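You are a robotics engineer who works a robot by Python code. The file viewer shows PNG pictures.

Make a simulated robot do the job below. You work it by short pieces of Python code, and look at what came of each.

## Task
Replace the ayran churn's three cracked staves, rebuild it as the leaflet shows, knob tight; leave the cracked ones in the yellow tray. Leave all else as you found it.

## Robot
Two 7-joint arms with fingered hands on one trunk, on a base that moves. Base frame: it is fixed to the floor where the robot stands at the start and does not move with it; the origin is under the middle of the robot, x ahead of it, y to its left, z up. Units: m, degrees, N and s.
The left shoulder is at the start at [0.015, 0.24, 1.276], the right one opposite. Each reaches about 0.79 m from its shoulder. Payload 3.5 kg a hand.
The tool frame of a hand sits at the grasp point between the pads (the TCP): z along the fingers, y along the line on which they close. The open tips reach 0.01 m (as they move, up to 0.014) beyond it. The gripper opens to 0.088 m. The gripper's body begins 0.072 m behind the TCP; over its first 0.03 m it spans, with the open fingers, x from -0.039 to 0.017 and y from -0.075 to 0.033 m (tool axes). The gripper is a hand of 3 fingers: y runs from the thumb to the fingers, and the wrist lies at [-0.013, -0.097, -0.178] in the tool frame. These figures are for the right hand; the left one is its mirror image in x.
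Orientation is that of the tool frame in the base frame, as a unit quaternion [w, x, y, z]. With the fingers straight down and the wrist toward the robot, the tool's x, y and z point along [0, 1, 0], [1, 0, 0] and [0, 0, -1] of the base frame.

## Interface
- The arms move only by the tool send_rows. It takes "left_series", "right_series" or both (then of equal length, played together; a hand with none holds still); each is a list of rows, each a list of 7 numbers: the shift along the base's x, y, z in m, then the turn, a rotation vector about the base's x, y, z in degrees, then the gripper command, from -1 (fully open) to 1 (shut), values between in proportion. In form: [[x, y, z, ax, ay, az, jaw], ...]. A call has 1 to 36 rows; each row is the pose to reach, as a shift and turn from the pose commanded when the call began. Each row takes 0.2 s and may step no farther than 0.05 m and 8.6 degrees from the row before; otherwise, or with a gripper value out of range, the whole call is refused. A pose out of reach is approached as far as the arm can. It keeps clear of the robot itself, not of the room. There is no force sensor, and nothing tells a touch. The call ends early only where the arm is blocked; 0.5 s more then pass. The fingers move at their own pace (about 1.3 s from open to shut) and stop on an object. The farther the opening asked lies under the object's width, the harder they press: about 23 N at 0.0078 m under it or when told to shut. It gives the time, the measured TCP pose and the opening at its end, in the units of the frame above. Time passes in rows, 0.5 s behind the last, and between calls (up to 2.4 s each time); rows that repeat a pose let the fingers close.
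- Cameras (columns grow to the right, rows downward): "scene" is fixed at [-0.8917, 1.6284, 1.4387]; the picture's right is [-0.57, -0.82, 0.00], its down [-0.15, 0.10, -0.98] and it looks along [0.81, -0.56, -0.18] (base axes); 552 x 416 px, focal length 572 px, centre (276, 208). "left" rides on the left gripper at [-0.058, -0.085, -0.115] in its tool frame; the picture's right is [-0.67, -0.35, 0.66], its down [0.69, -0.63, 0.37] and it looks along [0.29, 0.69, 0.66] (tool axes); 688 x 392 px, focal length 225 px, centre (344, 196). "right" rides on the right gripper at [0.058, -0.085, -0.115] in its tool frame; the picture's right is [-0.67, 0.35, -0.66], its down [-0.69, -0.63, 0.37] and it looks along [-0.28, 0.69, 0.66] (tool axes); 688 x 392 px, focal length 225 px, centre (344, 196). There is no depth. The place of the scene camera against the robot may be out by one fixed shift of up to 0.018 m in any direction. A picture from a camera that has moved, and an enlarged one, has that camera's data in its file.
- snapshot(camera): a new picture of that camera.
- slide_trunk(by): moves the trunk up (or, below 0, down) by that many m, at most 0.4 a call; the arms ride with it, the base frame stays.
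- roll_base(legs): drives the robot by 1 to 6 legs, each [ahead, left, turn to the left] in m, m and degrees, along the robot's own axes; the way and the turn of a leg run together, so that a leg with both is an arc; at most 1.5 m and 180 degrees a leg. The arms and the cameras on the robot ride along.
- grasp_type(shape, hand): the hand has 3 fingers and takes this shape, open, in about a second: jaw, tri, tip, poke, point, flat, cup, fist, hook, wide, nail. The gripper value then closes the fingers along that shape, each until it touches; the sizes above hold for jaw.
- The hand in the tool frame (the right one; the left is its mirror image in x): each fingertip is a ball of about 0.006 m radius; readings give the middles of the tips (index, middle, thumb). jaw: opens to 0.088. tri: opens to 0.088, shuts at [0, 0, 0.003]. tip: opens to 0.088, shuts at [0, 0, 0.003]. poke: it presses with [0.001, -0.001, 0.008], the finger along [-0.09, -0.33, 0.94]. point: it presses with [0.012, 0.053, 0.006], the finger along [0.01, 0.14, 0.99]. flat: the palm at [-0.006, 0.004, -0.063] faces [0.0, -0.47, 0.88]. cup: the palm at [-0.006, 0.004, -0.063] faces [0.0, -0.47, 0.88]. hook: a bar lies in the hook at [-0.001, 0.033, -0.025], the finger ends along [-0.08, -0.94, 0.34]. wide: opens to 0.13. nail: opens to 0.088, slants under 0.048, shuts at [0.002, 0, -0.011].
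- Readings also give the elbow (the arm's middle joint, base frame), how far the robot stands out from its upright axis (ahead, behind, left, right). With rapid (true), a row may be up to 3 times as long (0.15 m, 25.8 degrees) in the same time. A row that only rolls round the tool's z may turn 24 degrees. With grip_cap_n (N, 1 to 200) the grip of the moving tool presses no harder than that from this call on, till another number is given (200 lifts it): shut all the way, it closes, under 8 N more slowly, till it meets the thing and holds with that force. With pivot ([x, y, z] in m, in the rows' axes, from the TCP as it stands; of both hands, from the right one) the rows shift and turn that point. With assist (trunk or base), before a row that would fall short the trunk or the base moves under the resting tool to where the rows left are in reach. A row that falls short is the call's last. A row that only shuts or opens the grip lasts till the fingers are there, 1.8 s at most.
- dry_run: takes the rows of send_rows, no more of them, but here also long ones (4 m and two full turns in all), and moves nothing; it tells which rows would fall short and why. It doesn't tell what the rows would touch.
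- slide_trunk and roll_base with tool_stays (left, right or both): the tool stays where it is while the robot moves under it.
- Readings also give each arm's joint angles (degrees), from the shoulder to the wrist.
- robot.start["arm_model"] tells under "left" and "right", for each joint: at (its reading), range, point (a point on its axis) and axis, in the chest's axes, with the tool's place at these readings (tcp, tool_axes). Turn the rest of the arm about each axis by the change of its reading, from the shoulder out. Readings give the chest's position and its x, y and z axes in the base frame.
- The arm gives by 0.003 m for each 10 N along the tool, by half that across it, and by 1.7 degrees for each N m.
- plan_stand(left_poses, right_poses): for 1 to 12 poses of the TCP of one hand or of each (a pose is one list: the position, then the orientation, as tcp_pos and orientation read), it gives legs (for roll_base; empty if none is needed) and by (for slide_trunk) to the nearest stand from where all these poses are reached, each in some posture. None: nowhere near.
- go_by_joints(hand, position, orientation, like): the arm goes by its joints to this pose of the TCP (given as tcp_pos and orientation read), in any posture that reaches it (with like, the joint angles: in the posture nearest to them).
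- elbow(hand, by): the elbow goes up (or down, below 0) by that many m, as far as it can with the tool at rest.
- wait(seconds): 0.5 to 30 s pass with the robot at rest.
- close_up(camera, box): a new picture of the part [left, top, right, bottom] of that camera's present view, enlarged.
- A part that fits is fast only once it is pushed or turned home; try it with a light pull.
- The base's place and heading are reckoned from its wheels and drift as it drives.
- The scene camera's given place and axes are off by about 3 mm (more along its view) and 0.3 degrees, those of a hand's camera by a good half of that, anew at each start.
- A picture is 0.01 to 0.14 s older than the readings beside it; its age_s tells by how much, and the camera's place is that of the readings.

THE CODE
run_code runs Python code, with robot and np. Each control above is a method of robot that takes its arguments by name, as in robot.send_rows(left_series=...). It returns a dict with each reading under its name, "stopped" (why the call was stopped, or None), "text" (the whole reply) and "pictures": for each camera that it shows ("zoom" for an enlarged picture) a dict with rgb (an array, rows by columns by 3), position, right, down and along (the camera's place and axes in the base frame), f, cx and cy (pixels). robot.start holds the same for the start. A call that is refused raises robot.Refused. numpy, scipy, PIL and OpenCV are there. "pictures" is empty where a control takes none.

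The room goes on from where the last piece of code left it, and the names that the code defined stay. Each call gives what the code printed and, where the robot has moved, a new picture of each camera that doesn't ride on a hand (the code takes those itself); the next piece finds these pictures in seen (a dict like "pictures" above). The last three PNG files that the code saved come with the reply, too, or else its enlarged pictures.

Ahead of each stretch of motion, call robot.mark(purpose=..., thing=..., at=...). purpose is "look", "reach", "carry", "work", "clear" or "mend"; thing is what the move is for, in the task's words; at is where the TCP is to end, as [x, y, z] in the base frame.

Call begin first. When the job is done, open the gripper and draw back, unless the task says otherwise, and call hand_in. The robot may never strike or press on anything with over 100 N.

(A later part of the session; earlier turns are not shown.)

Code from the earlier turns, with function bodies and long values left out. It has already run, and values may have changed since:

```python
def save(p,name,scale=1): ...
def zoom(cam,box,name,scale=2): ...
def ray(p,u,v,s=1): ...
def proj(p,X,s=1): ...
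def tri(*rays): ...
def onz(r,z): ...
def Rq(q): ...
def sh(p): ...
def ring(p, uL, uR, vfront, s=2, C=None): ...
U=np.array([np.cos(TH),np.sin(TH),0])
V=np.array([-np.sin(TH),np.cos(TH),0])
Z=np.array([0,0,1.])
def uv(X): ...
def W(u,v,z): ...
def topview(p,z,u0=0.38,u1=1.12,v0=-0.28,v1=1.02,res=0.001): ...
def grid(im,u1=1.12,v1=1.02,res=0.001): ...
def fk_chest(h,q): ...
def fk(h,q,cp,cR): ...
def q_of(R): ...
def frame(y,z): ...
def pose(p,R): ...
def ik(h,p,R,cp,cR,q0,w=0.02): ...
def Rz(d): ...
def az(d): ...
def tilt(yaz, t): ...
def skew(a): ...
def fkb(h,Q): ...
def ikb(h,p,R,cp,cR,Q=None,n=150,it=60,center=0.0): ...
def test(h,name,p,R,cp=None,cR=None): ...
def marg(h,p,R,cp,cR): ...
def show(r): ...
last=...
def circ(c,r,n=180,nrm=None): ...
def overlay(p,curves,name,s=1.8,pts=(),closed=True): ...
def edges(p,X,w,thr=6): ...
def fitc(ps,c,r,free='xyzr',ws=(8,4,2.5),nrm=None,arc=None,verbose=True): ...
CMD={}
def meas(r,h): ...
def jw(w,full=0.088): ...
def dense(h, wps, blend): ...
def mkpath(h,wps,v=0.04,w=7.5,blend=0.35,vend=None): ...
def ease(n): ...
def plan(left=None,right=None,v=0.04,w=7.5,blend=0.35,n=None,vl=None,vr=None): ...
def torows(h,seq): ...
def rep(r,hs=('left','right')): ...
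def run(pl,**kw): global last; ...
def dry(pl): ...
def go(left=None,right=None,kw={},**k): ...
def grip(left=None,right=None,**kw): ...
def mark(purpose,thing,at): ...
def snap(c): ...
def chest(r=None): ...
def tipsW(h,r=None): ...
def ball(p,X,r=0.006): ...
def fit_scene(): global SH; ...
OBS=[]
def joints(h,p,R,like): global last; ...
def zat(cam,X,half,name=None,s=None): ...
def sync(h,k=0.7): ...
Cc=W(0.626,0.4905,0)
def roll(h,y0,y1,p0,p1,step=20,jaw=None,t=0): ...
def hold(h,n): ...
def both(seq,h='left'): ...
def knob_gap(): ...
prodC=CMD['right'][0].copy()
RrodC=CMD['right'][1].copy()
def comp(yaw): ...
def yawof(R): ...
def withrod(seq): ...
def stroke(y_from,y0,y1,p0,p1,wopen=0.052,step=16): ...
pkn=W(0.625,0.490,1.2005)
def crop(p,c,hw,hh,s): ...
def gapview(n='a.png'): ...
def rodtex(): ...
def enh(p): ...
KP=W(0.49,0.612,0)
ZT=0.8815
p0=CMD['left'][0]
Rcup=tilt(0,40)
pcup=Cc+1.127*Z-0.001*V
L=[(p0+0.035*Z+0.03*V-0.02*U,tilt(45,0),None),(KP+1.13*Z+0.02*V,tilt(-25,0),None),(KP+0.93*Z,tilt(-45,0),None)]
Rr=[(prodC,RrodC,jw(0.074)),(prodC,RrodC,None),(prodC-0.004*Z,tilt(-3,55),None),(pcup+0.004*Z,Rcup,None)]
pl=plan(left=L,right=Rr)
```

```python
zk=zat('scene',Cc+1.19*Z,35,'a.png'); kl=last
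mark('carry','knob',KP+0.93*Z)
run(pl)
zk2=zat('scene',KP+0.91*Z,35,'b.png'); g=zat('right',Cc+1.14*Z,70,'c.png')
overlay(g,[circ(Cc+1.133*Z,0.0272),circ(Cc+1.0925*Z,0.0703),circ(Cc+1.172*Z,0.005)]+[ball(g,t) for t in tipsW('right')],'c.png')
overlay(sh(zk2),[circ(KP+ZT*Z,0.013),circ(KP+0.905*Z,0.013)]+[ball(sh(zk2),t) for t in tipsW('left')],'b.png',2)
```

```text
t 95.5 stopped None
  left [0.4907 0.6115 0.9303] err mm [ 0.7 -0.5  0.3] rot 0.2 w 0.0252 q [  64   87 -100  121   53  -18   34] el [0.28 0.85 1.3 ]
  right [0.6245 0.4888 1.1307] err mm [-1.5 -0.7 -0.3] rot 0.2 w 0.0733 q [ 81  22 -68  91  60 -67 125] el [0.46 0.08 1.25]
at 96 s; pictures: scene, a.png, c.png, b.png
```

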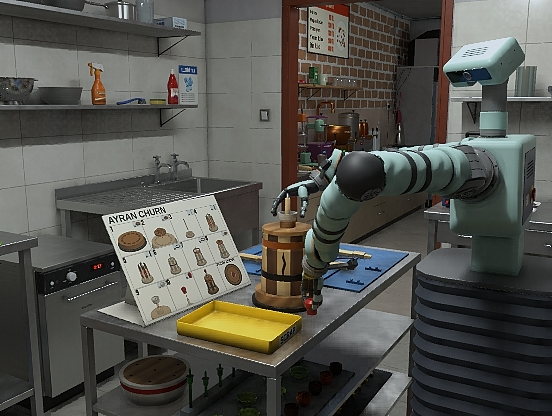

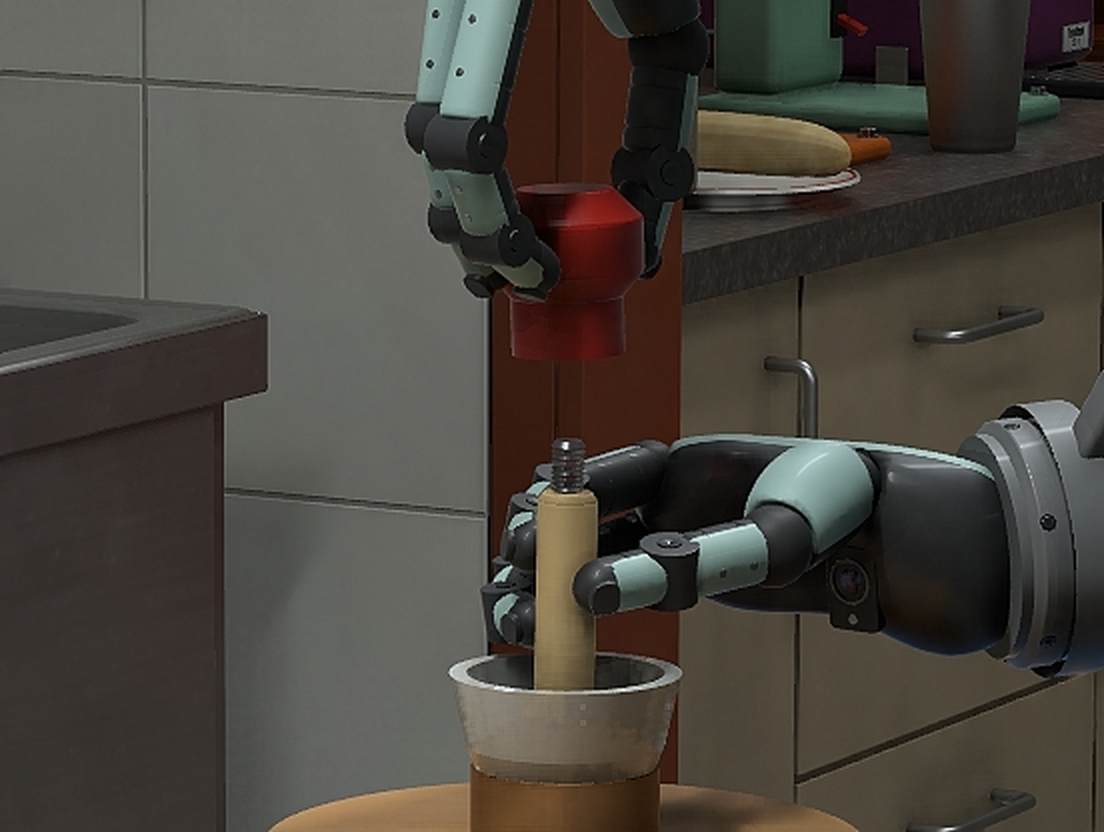

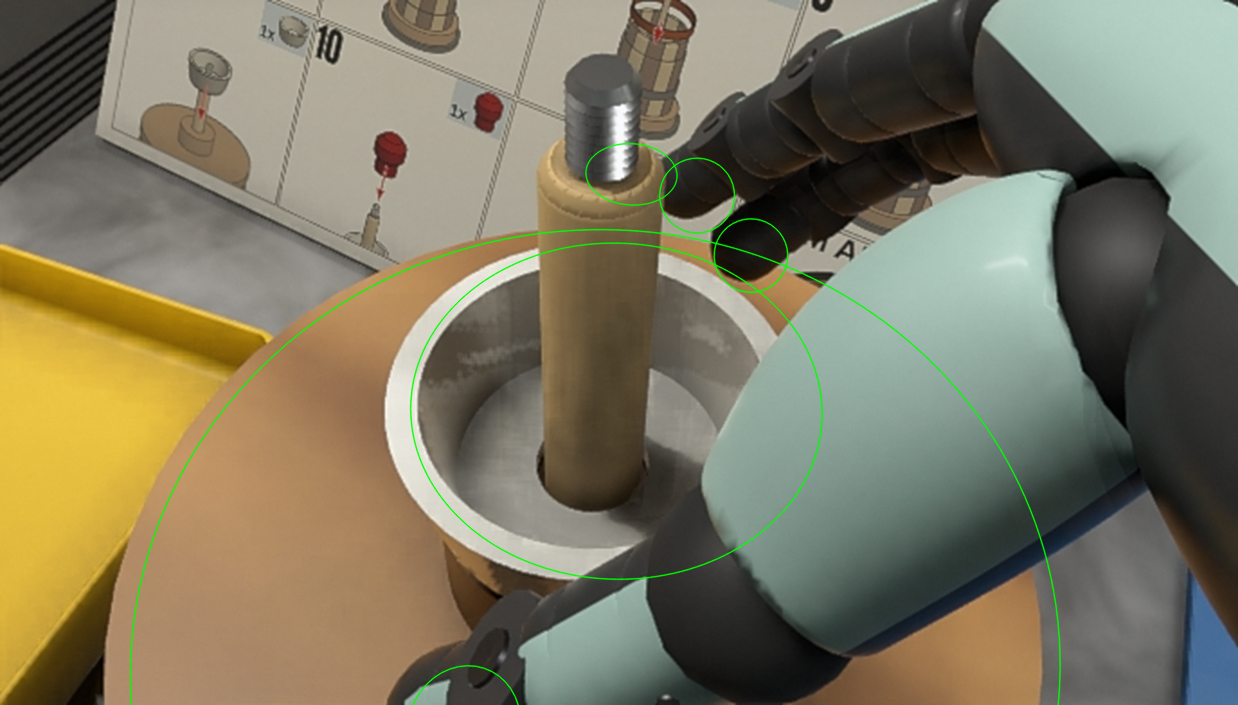

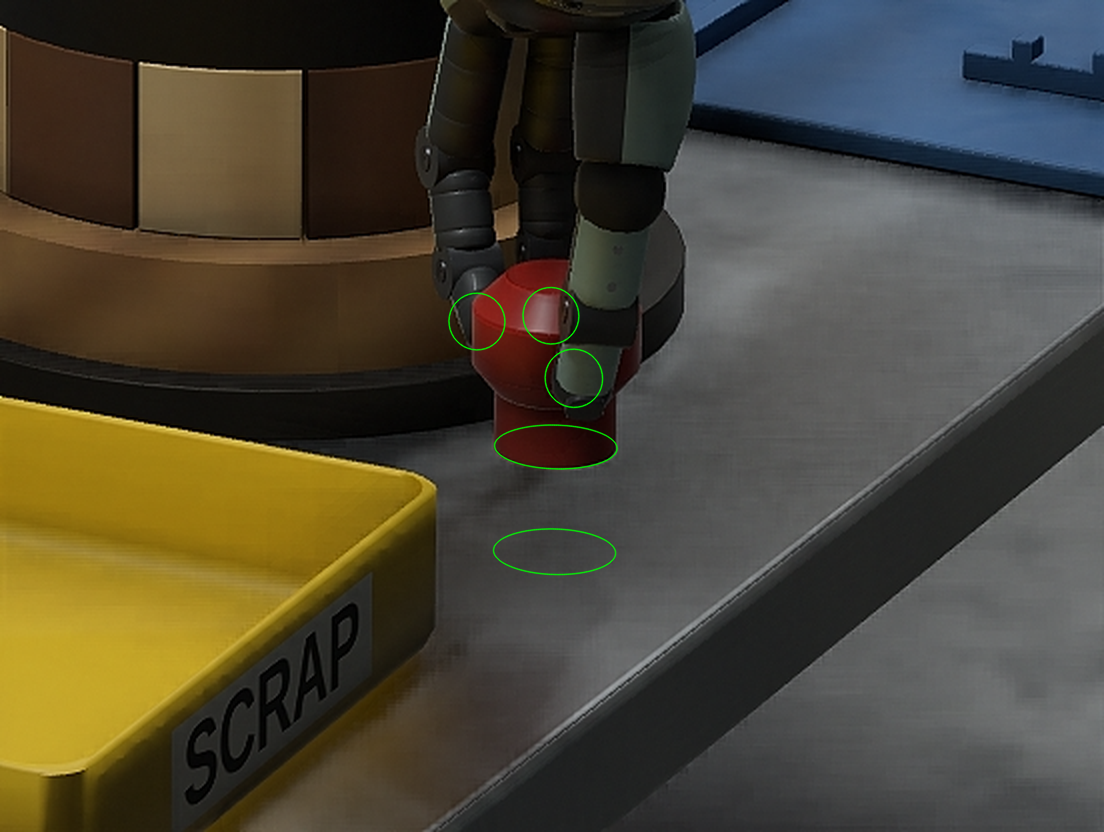

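```python
pcup=W(0.6255,0.4915,1.1275)
pl=plan(left=[(KP+0.912*Z,None,None),(KP+0.9052*Z,None,None)],right=[(pcup,Rcup,jw(0.066))],v=0.008)
mark('carry','knob',KP+0.9052*Z); run(pl)
mark('reach','cup',pcup); grip(left=jw(0.06),right=1.0,grip_cap_n=14)
print(last['right_fingertips'])
zk2=zat('scene',KP+0.91*Z,35,'b.png'); z=zat('scene',Cc+1.13*Z,35,'a.png')
```

```text
t 97.0 stopped None
  left [0.4909 0.6111 0.9063] err mm [ 0.9 -0.9  1.1] rot 0.1 w 0.0256 q [ 58  84 -97 118  48 -17  36] el [0.28 0.85 1.28]
  right [0.6251 0.4907 1.1273] err mm [-0.4 -0.8 -0.2] rot 0.2 w 0.0663 q [ 81  22 -68  91  60 -67 125] el [0.46 0.09 1.25]
t 98.8 stopped None
  left [0.491  0.6111 0.9065] err mm [ 1.  -0.9  1.3] rot 0.1 w 0.0598 q [ 58  84 -97 118  48 -17  36] el [0.28 0.85 1.28]
  right [0.6251 0.4908 1.1271] err mm [-0.4 -0.7 -0.4] rot 0.2 w 0.0417 q [ 81  22 -68  91  60 -66 125] el [0.46 0.09 1.24]
[[0.0042, 0.0257, 0.0029], [-0.0101, 0.0255, 0.0028], [-0.0003, -0.0294, 0.002]]
at 99 s; pictures: scene, b.png, a.png
```

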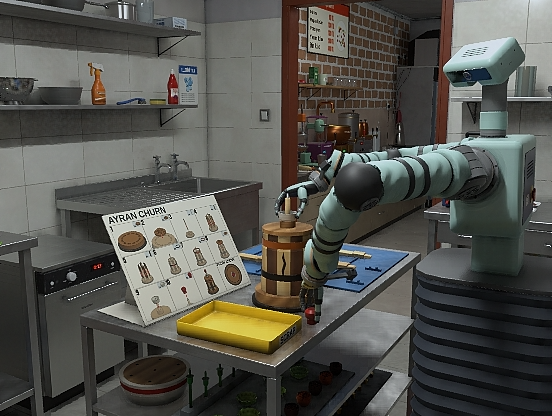

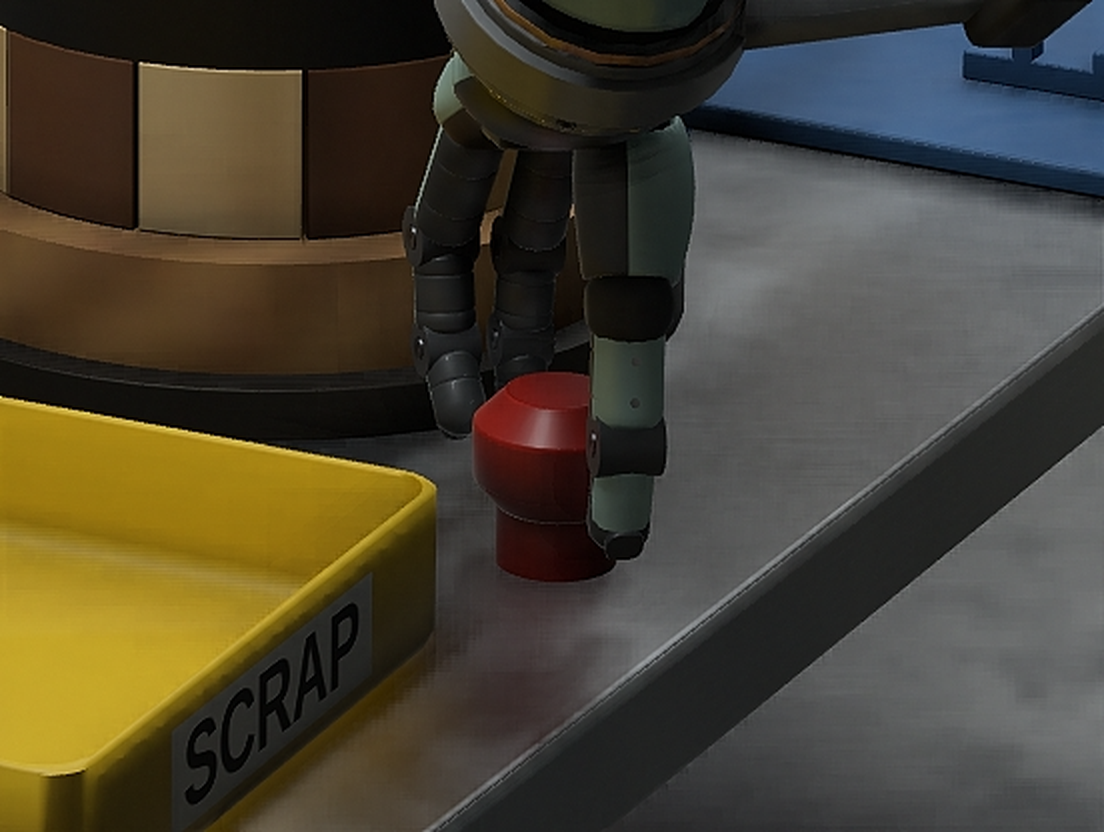

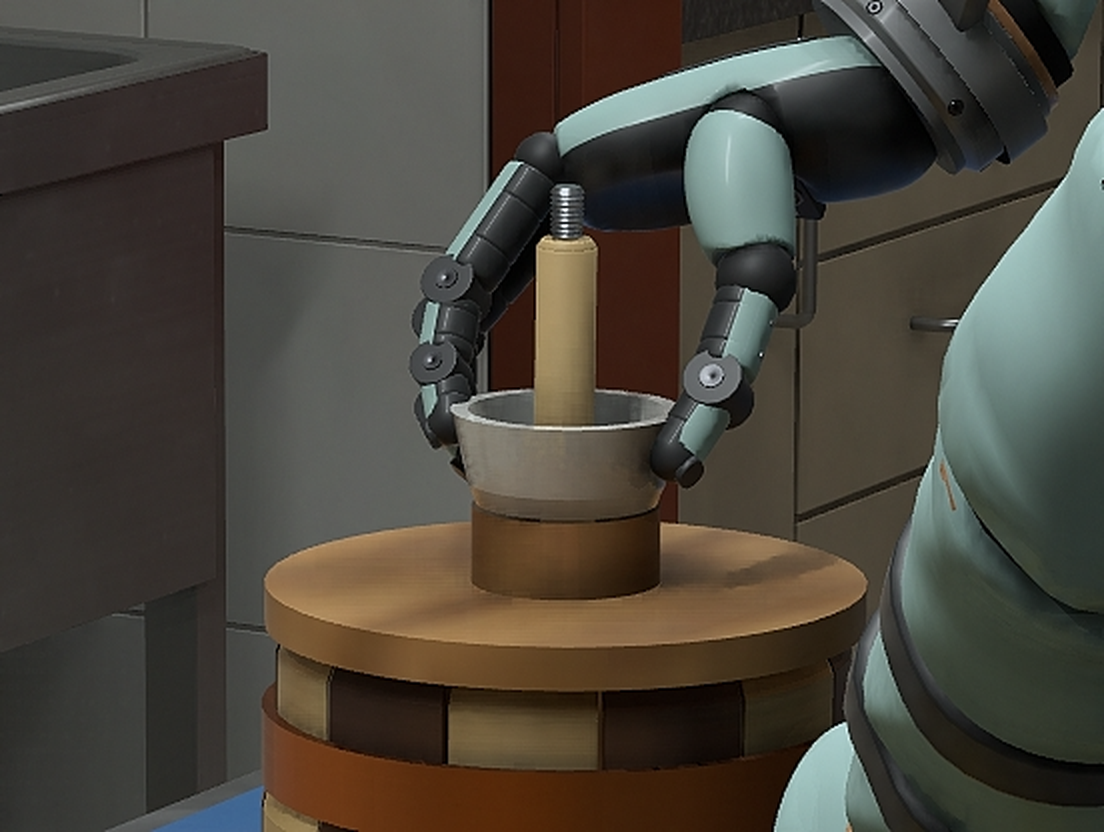

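```python
RL=tilt(0,-38); RR=tilt(0,38)
CP=W(0.665,0.272,0)
L=[(KP+0.95*Z,None,None),(W(0.56,0.63,1.03),tilt(-15,-25),jw(0.03)),(W(0.626,0.625,1.07),RL,jw(0.02))]
Rr=[(pcup+0.012*Z,None,None),(pcup+0.088*Z,None,None)]
pl=plan(left=L,right=Rr,vr=[0.006,0.015],blend=0.3); dry(pl)
mark('carry','cup',pcup+0.088*Z); run(pl)
z=zat('scene',Cc+1.15*Z,45,'a.png'); pL=snap('left'); save(pL,'b.png',1.8)
```

```text
dry 10 every row is in reach
left fingertips at the last pose, as now bent (base frame): [[0.327, 0.845, 1.071], [0.322, 0.855, 1.062], [0.259, 0.818, 1.069]]
right fingertips at the last pose, as now bent (base frame): [[0.37, 0.73, 1.217], [0.374, 0.72, 1.207], [0.321, 0.702, 1.214]]
t 102.0 stopped None
  left [0.6257 0.6245 1.0699] err mm [-0.3 -0.5 -0.1] rot 0.3 w 0.018 q [ 80  88 -99 103 139 -17  13] el [0.29 0.84 1.34]
  right [0.6254 0.4916 1.2159] err mm [-0.1  0.1  0.4] rot 0.2 w 0.0408 q [ 91  25 -64  90  73 -72 124] el [0.46 0.09 1.3 ]
at 102 s; pictures: scene, a.png, b.png
```

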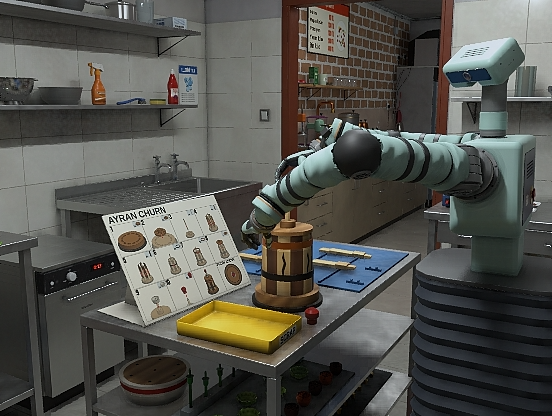

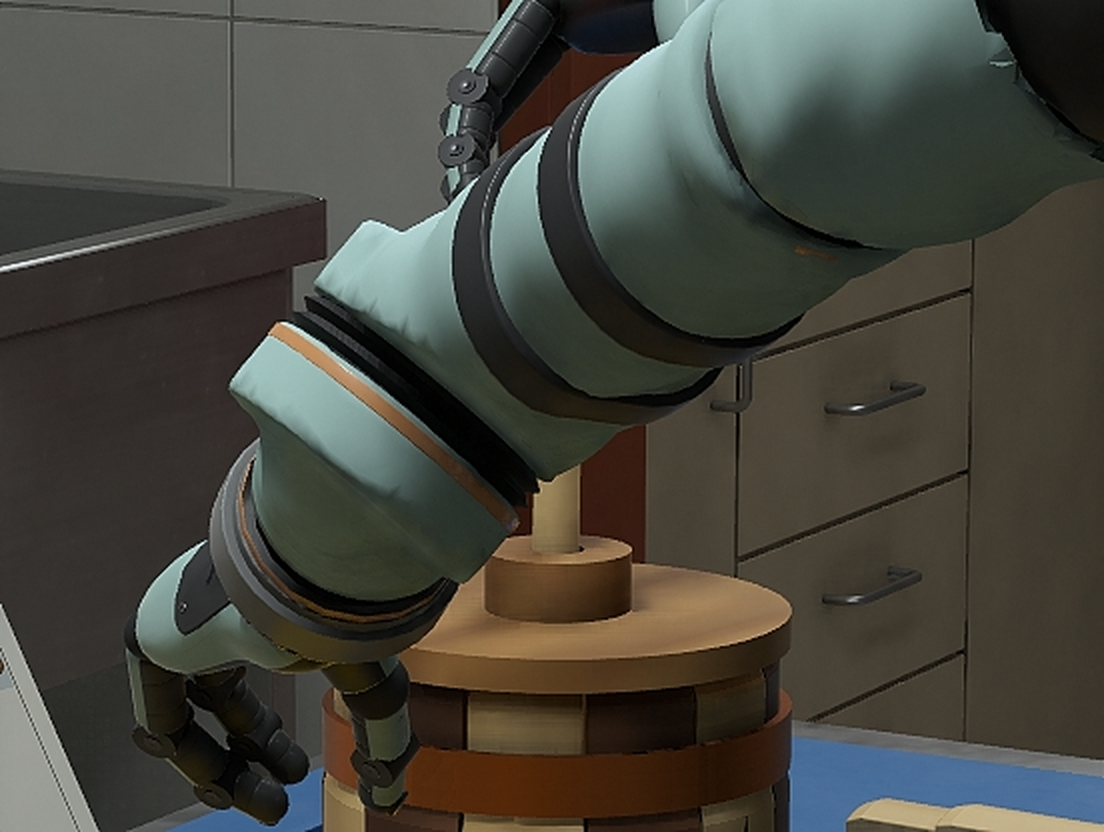

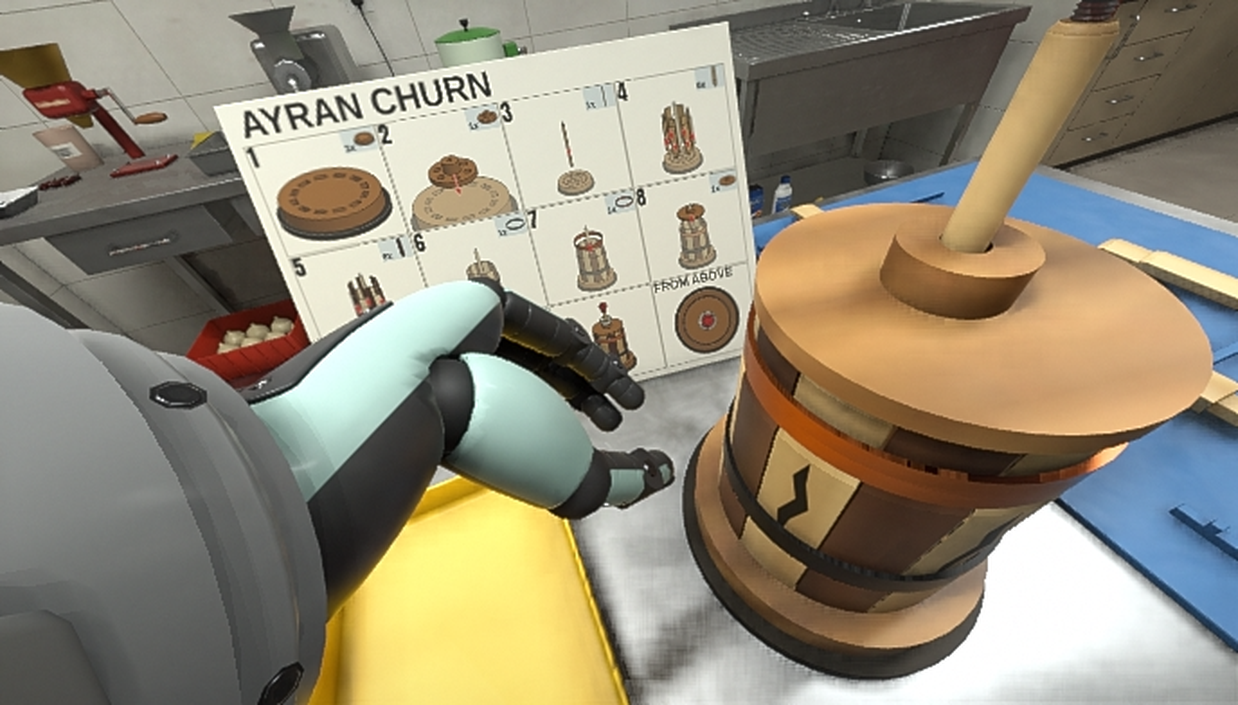

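```python
OBS.append(zat('left',Cc+1.0*Z,140))
pl=plan(right=[(W(0.64,0.36,1.21),None,None),(CP+1.0*Z,None,None),(CP+0.912*Z,None,None)],v=[0.04,0.04,0.03]); dry(pl)
mark('carry','cup',CP+0.902*Z); run(pl)
g=zat('right',CP+0.9*Z,80,'c.png')
overlay(g,[circ(CP+(0.912+0.0057)*Z,0.0272),circ(CP+0.8855*Z,0.0217)]+[ball(g,t) for t in tipsW('right')],'c.png')
z=zat('scene',CP+0.9*Z,45,'a.png')
```

```text
dry 13 every row is in reach
right fingertips at the last pose, as now bent (base frame): [[0.501, 0.55, 0.913], [0.505, 0.54, 0.903], [0.453, 0.522, 0.909]]
t 105.0 stopped None
  right [0.6645 0.2709 0.913 ] err mm [-0.5 -1.1  1. ] rot 0.3 w 0.0402 q [ 49  41 -67  84  48 -28  88] el [ 0.37 -0.05  1.13]
at 105 s; pictures: scene, c.png, a.png
```

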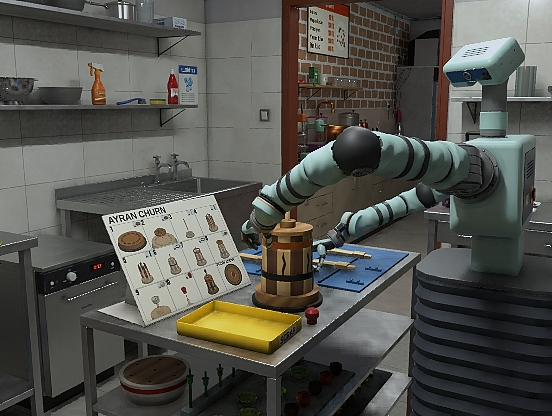

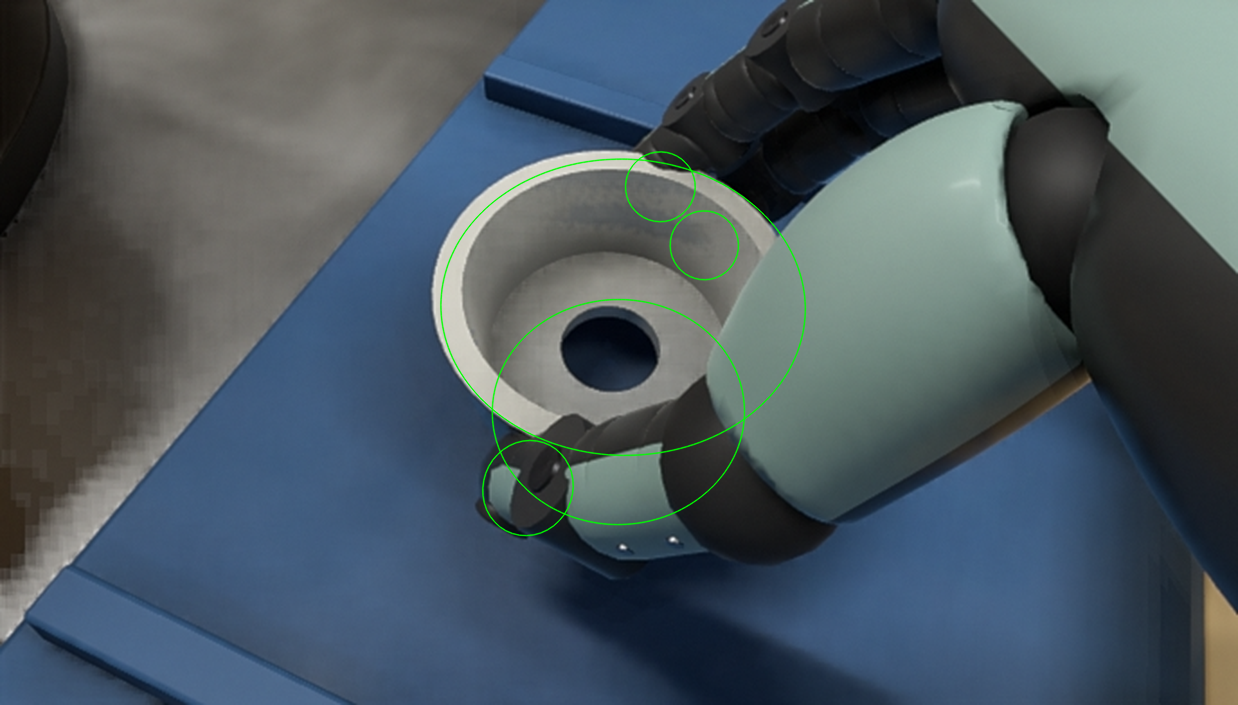

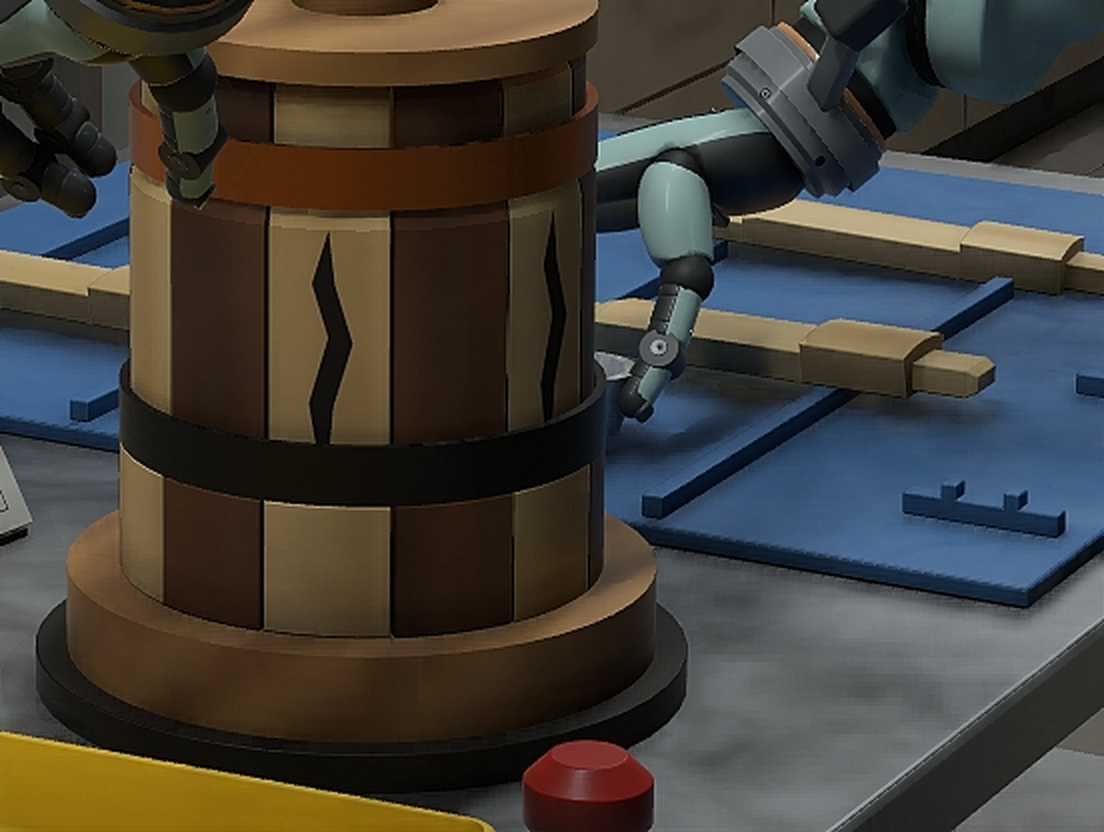

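```python
mark('carry','cup',CP+0.901*Z)
go(right=[(CP+0.9008*Z,None,None)],v=0.006)
cup_put=last
Rlid=tilt(0,32); plid=W(0.6245,0.4915,1.1075)
mark('clear','cup',CP+0.95*Z)
grip(right=jw(0.07))
pl=plan(right=[(CP+0.96*Z-0.01*V,None,None),(W(0.63,0.36,1.13),Rlid,None),(plid+0.012*Z-0.03*V,None,jw(0.064)),(plid+0.002*Z,None,None)],v=[0.025,0.04,0.04,0.015]); dry(pl)
mark('reach','lid',plid); run(pl)
g=zat('right',Cc+1.1*Z,100); OBS.append(g)
overlay(g,[circ(Cc+1.111*Z,0.022),circ(Cc+1.0925*Z,0.0703)]+[ball(g,t) for t in tipsW('right')],'c.png')
z=zat('scene',Cc+1.1*Z,35,'a.png'); g2=zat('left',Cc+1.11*Z,70,'b.png')
```

```text
t 105.8 stopped None
  right [0.6646 0.2711 0.903 ] err mm [-0.4 -0.9  2.2] rot 0.5 w 0.0407 q [ 49  40 -67  82  48 -27  87] el [ 0.38 -0.05  1.12]
t 107.5 stopped None
  right [0.6635 0.2706 0.9032] err mm [-1.5 -1.4  2.4] rot 0.5 w 0.0718 q [ 49  40 -67  82  47 -27  87] el [ 0.37 -0.05  1.12]
dry 14 every row is in reach
right fingertips at the last pose, as now bent (base frame): [[0.382, 0.736, 1.11], [0.392, 0.728, 1.102], [0.31, 0.696, 1.108]]
t 110.7 stopped None
  right [0.624  0.4919 1.1099] err mm [-0.5  0.4  0.4] rot 0.4 w 0.067 q [ 81  18 -67  87  63 -75 122] el [0.46 0.11 1.24]
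at 111 s; pictures: scene, c.png, a.png, b.png
```

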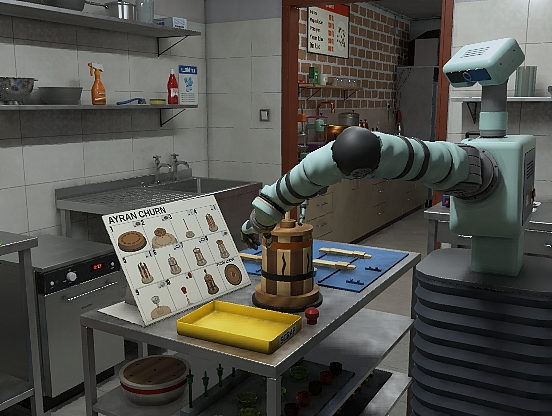

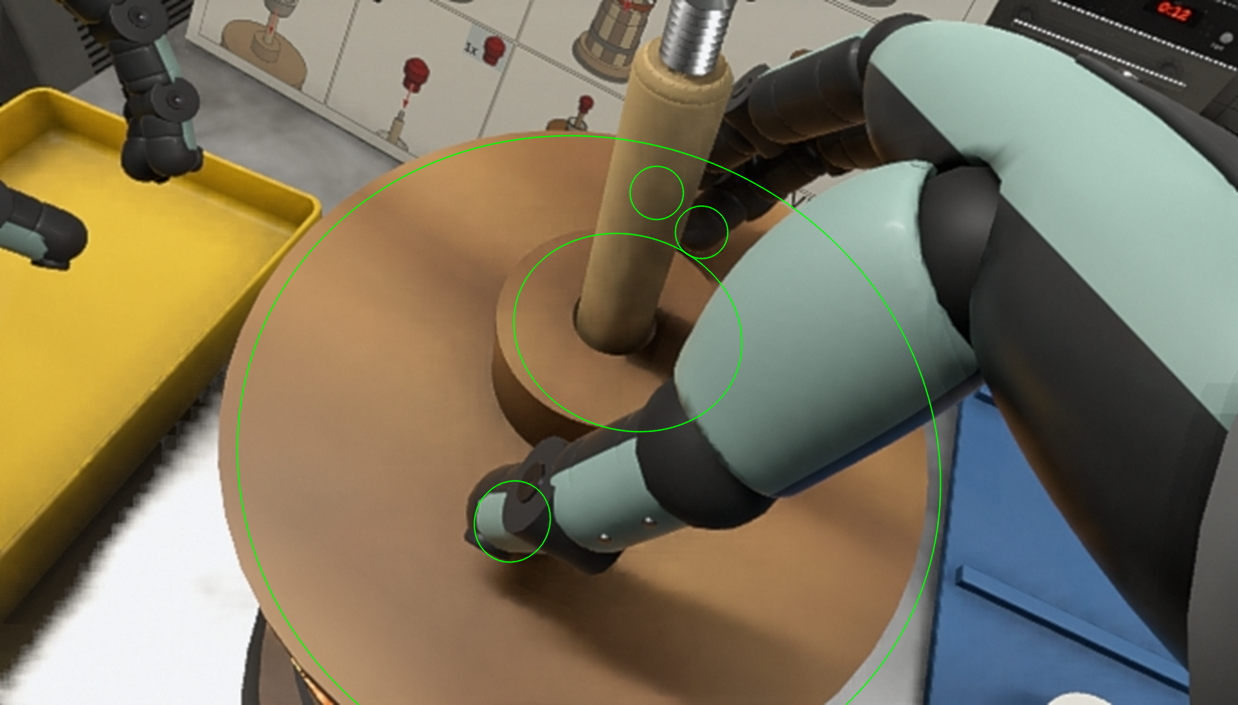

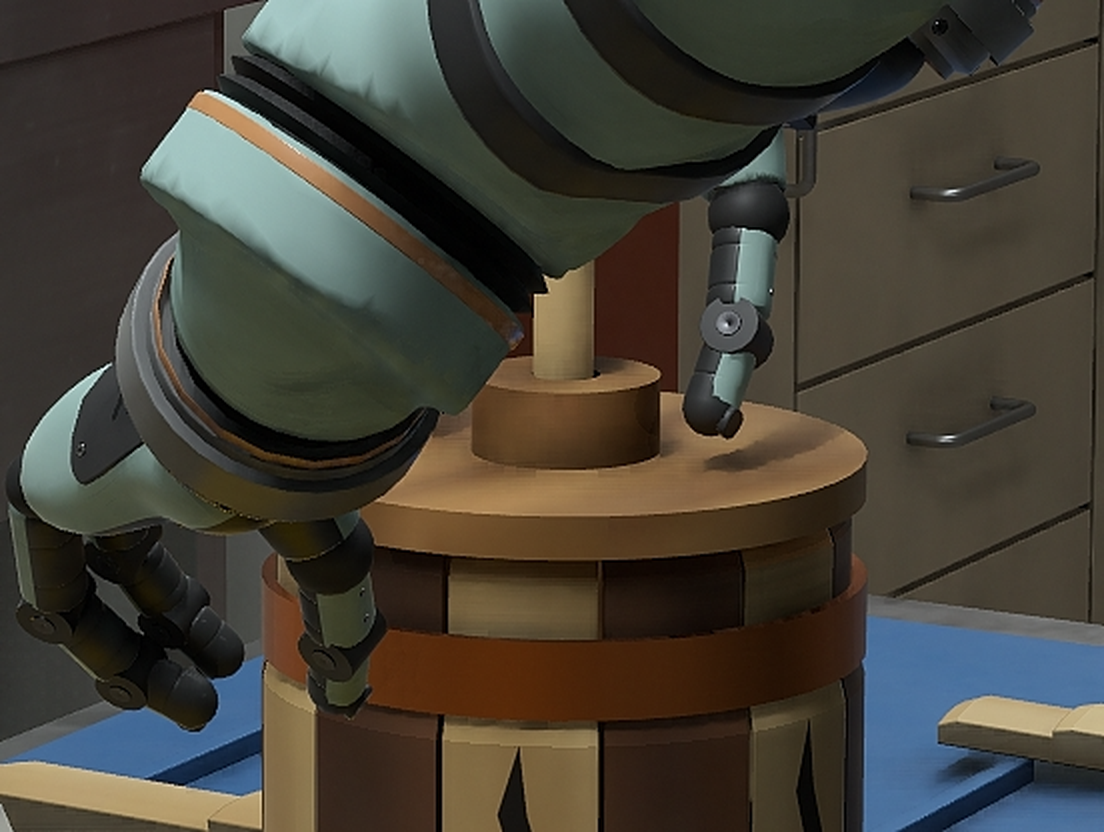

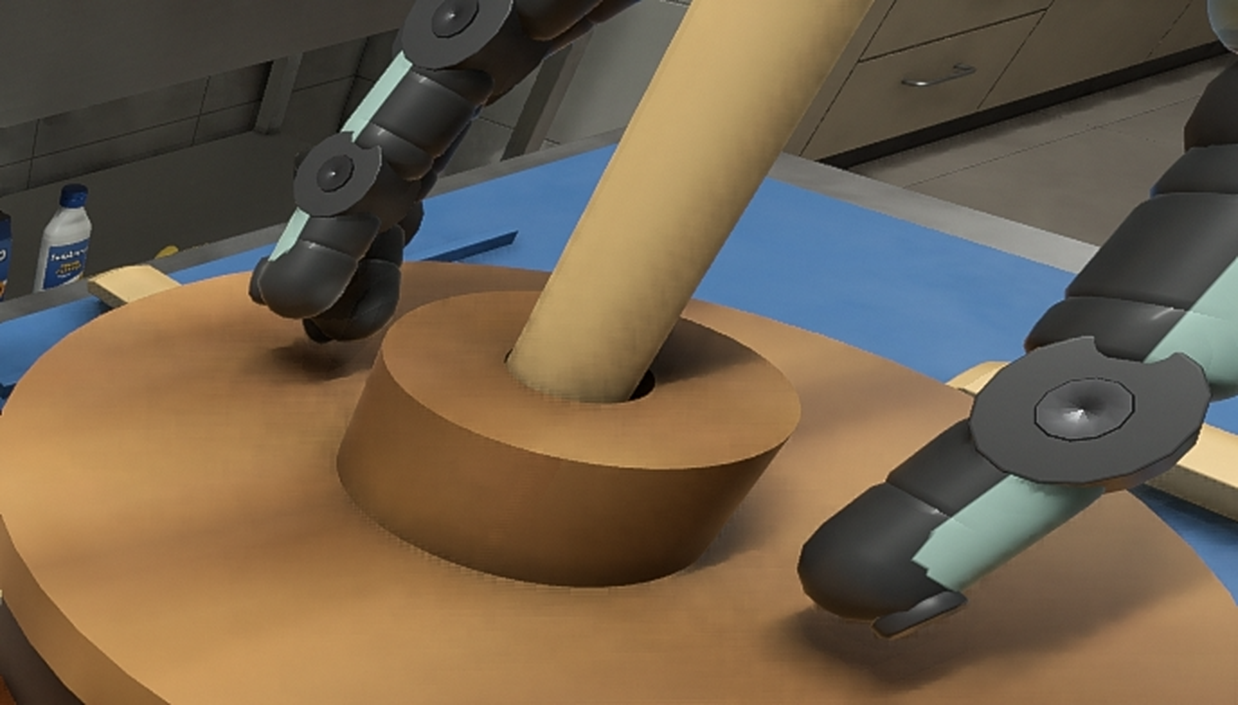

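```python
plid=W(0.625,0.4925,1.1078)
mark('reach','lid',plid)
run({'right':[(plid,Rlid,jw(0.056)),(plid,Rlid,1.0)]},grip_cap_n=22)
print(last['right_fingertips']); lid_grip=last
mark('carry','lid',plid+0.014*Z)
go(right=[(plid+0.014*Z,None,None)],v=0.005)
z=zat('scene',Cc+1.08*Z,35,'a.png'); g2=zat('left',Cc+1.07*Z,120,'b.png')
```

```text
t 112.4 stopped None
  right [0.6244 0.4923 1.108 ] err mm [-0.6 -0.2  0.2] rot 0.4 w 0.038 q [ 81  18 -67  87  63 -75 122] el [0.46 0.11 1.24]
[[0.0043, 0.0238, 0.0035], [-0.0088, 0.0239, 0.0035], [-0.0002, -0.0262, 0.0019]]
t 113.6 stopped None
  right [0.6249 0.4927 1.122 ] err mm [-0.1  0.2  0.2] rot 0.4 w 0.0348 q [ 82  18 -66  88  65 -76 122] el [0.46 0.11 1.24]
at 114 s; pictures: scene, a.png, b.png
```

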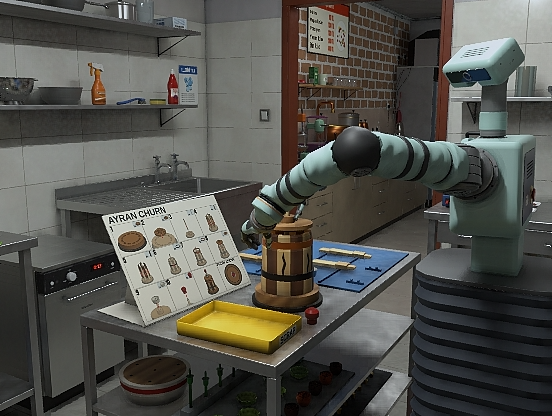

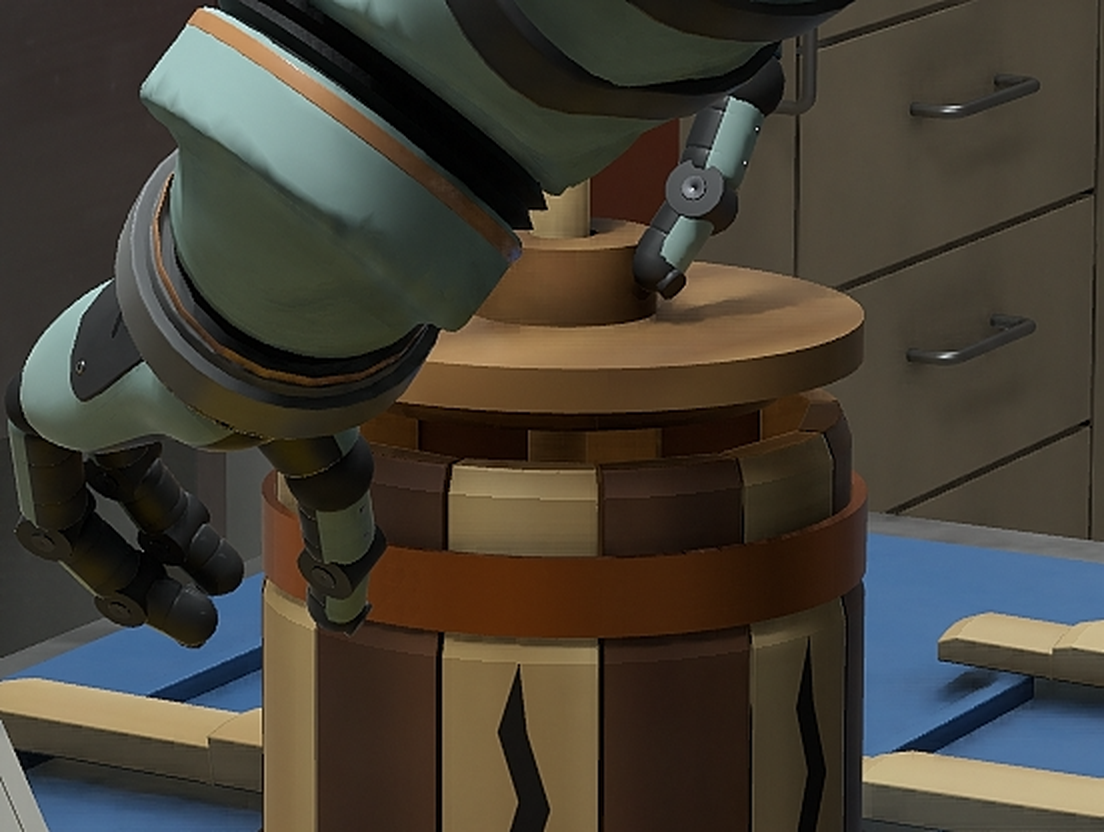

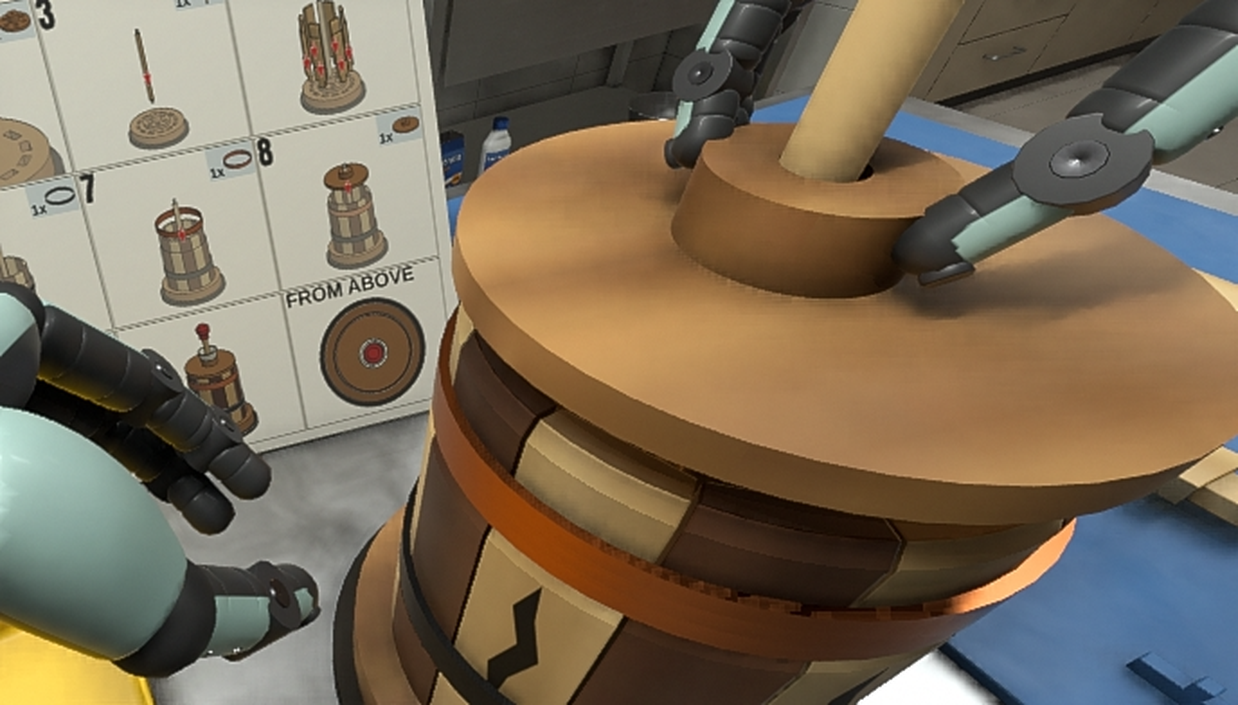

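```python
mark('carry','lid',plid+0.125*Z)
go(right=[(plid+0.125*Z,None,None)],v=0.016)
z=zat('scene',Cc+1.17*Z,45,'a.png'); pL=snap('left'); save(pL,'b.png',1.8)
g=zat('right',Cc+1.2*Z,130,'c.png')
```

```text
t 115.5 stopped None
  right [0.6237 0.492  1.2328] err mm [-1.3 -0.5  0. ] rot 0.4 w 0.0342 q [ 94  21 -60  86  80 -84 120] el [0.46 0.11 1.31]
at 116 s; pictures: scene, a.png, b.png, c.png
```

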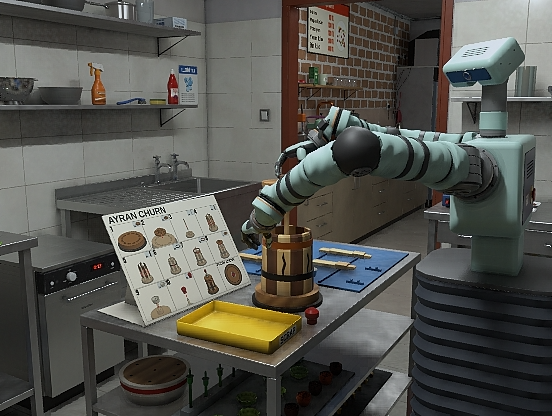

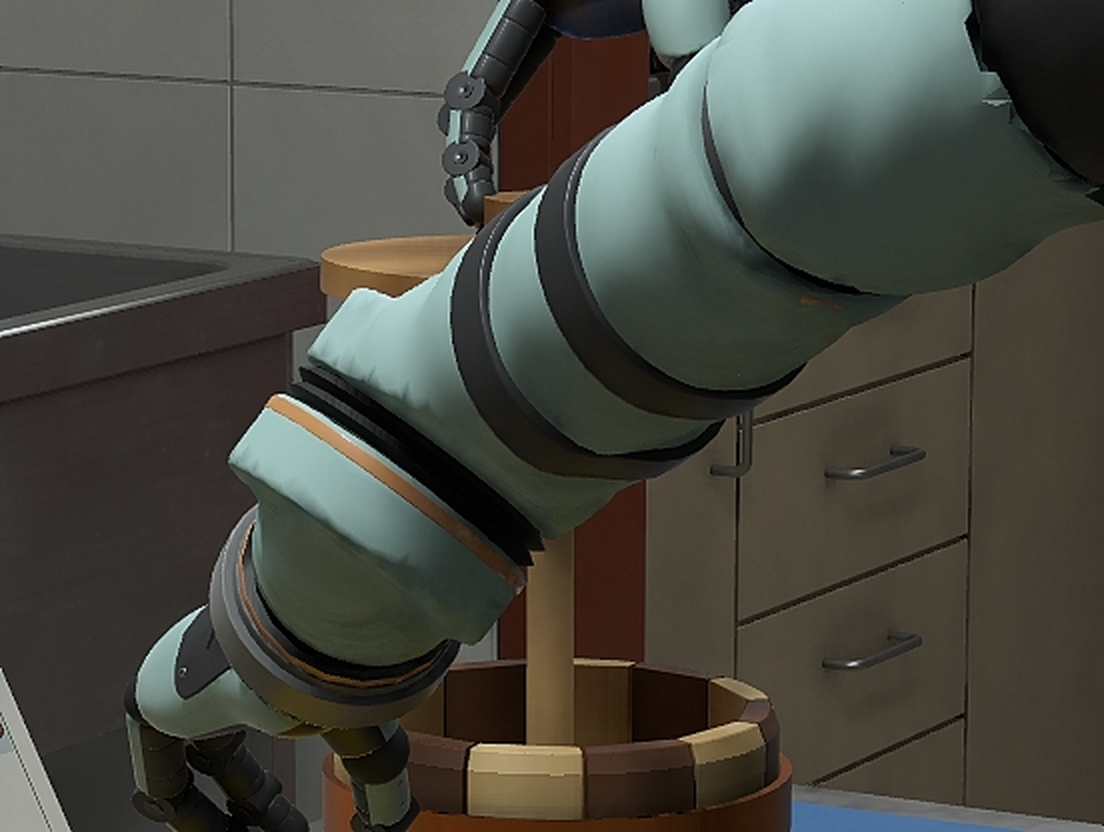

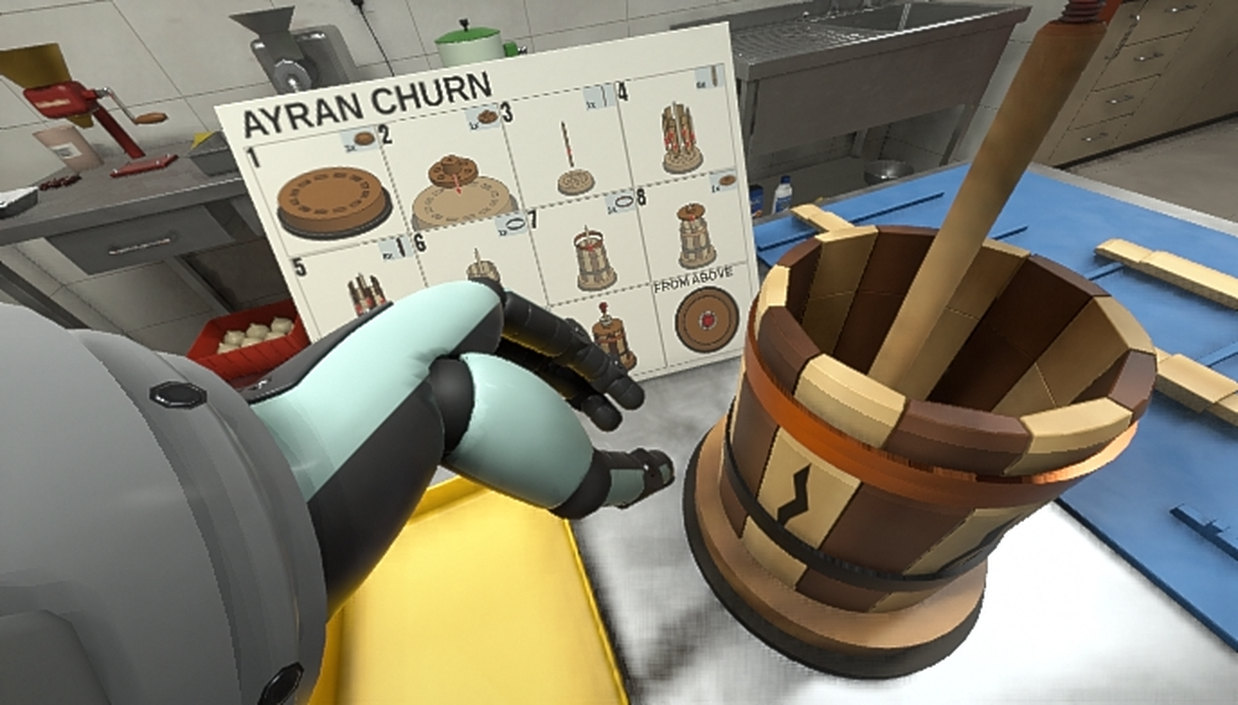

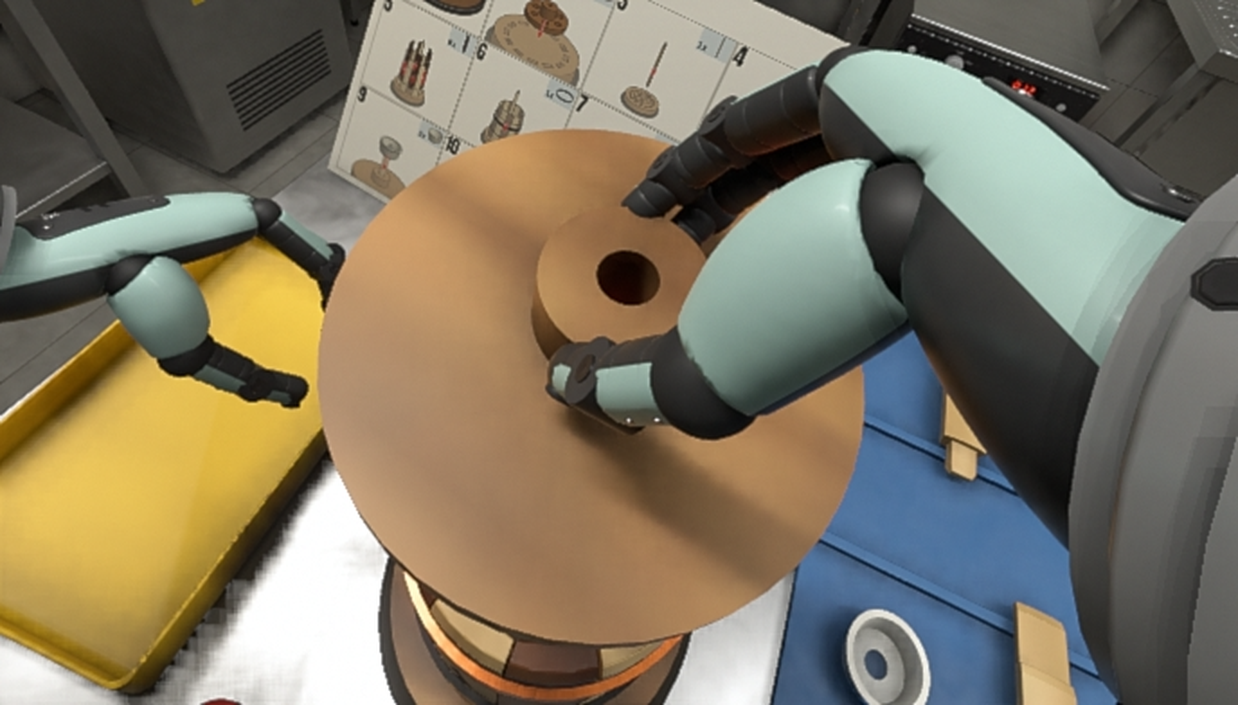

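```python
LP=W(0.513,-0.092,0)
pl=plan(right=[(W(0.61,0.40,1.243),None,None),(W(0.55,0.1,1.13),None,None),(LP+0.99*Z,None,None),(LP+0.932*Z,None,None)],v=[0.035,0.045,0.045,0.03]); dry(pl)
mark('carry','lid',LP+0.92*Z); run(pl)
z=zat('scene',LP+0.9*Z,35,'a.png'); g=zat('right',LP+0.9*Z,150,'c.png')
overlay(sh(z),[circ(LP+(0.932-0.0153)*Z,0.0703),circ(LP+(0.932-0.0333)*Z,0.054),circ(LP+0.886*Z,0.054)],'a.png',2)
```

```text
dry 19 every row is in reach
right fingertips at the last pose, as now bent (base frame): [[0.52, 0.155, 0.932], [0.526, 0.145, 0.925], [0.479, 0.13, 0.93]]
t 120.5 stopped None
  right [ 0.5133 -0.093   0.9341] err mm [ 0.3 -1.   2.1] rot 0.1 w 0.0335 q [  2  84 -30  94 139 -29 -13] el [ 0.17 -0.21  1.22]
at 120 s; pictures: scene, c.png, a.png
```

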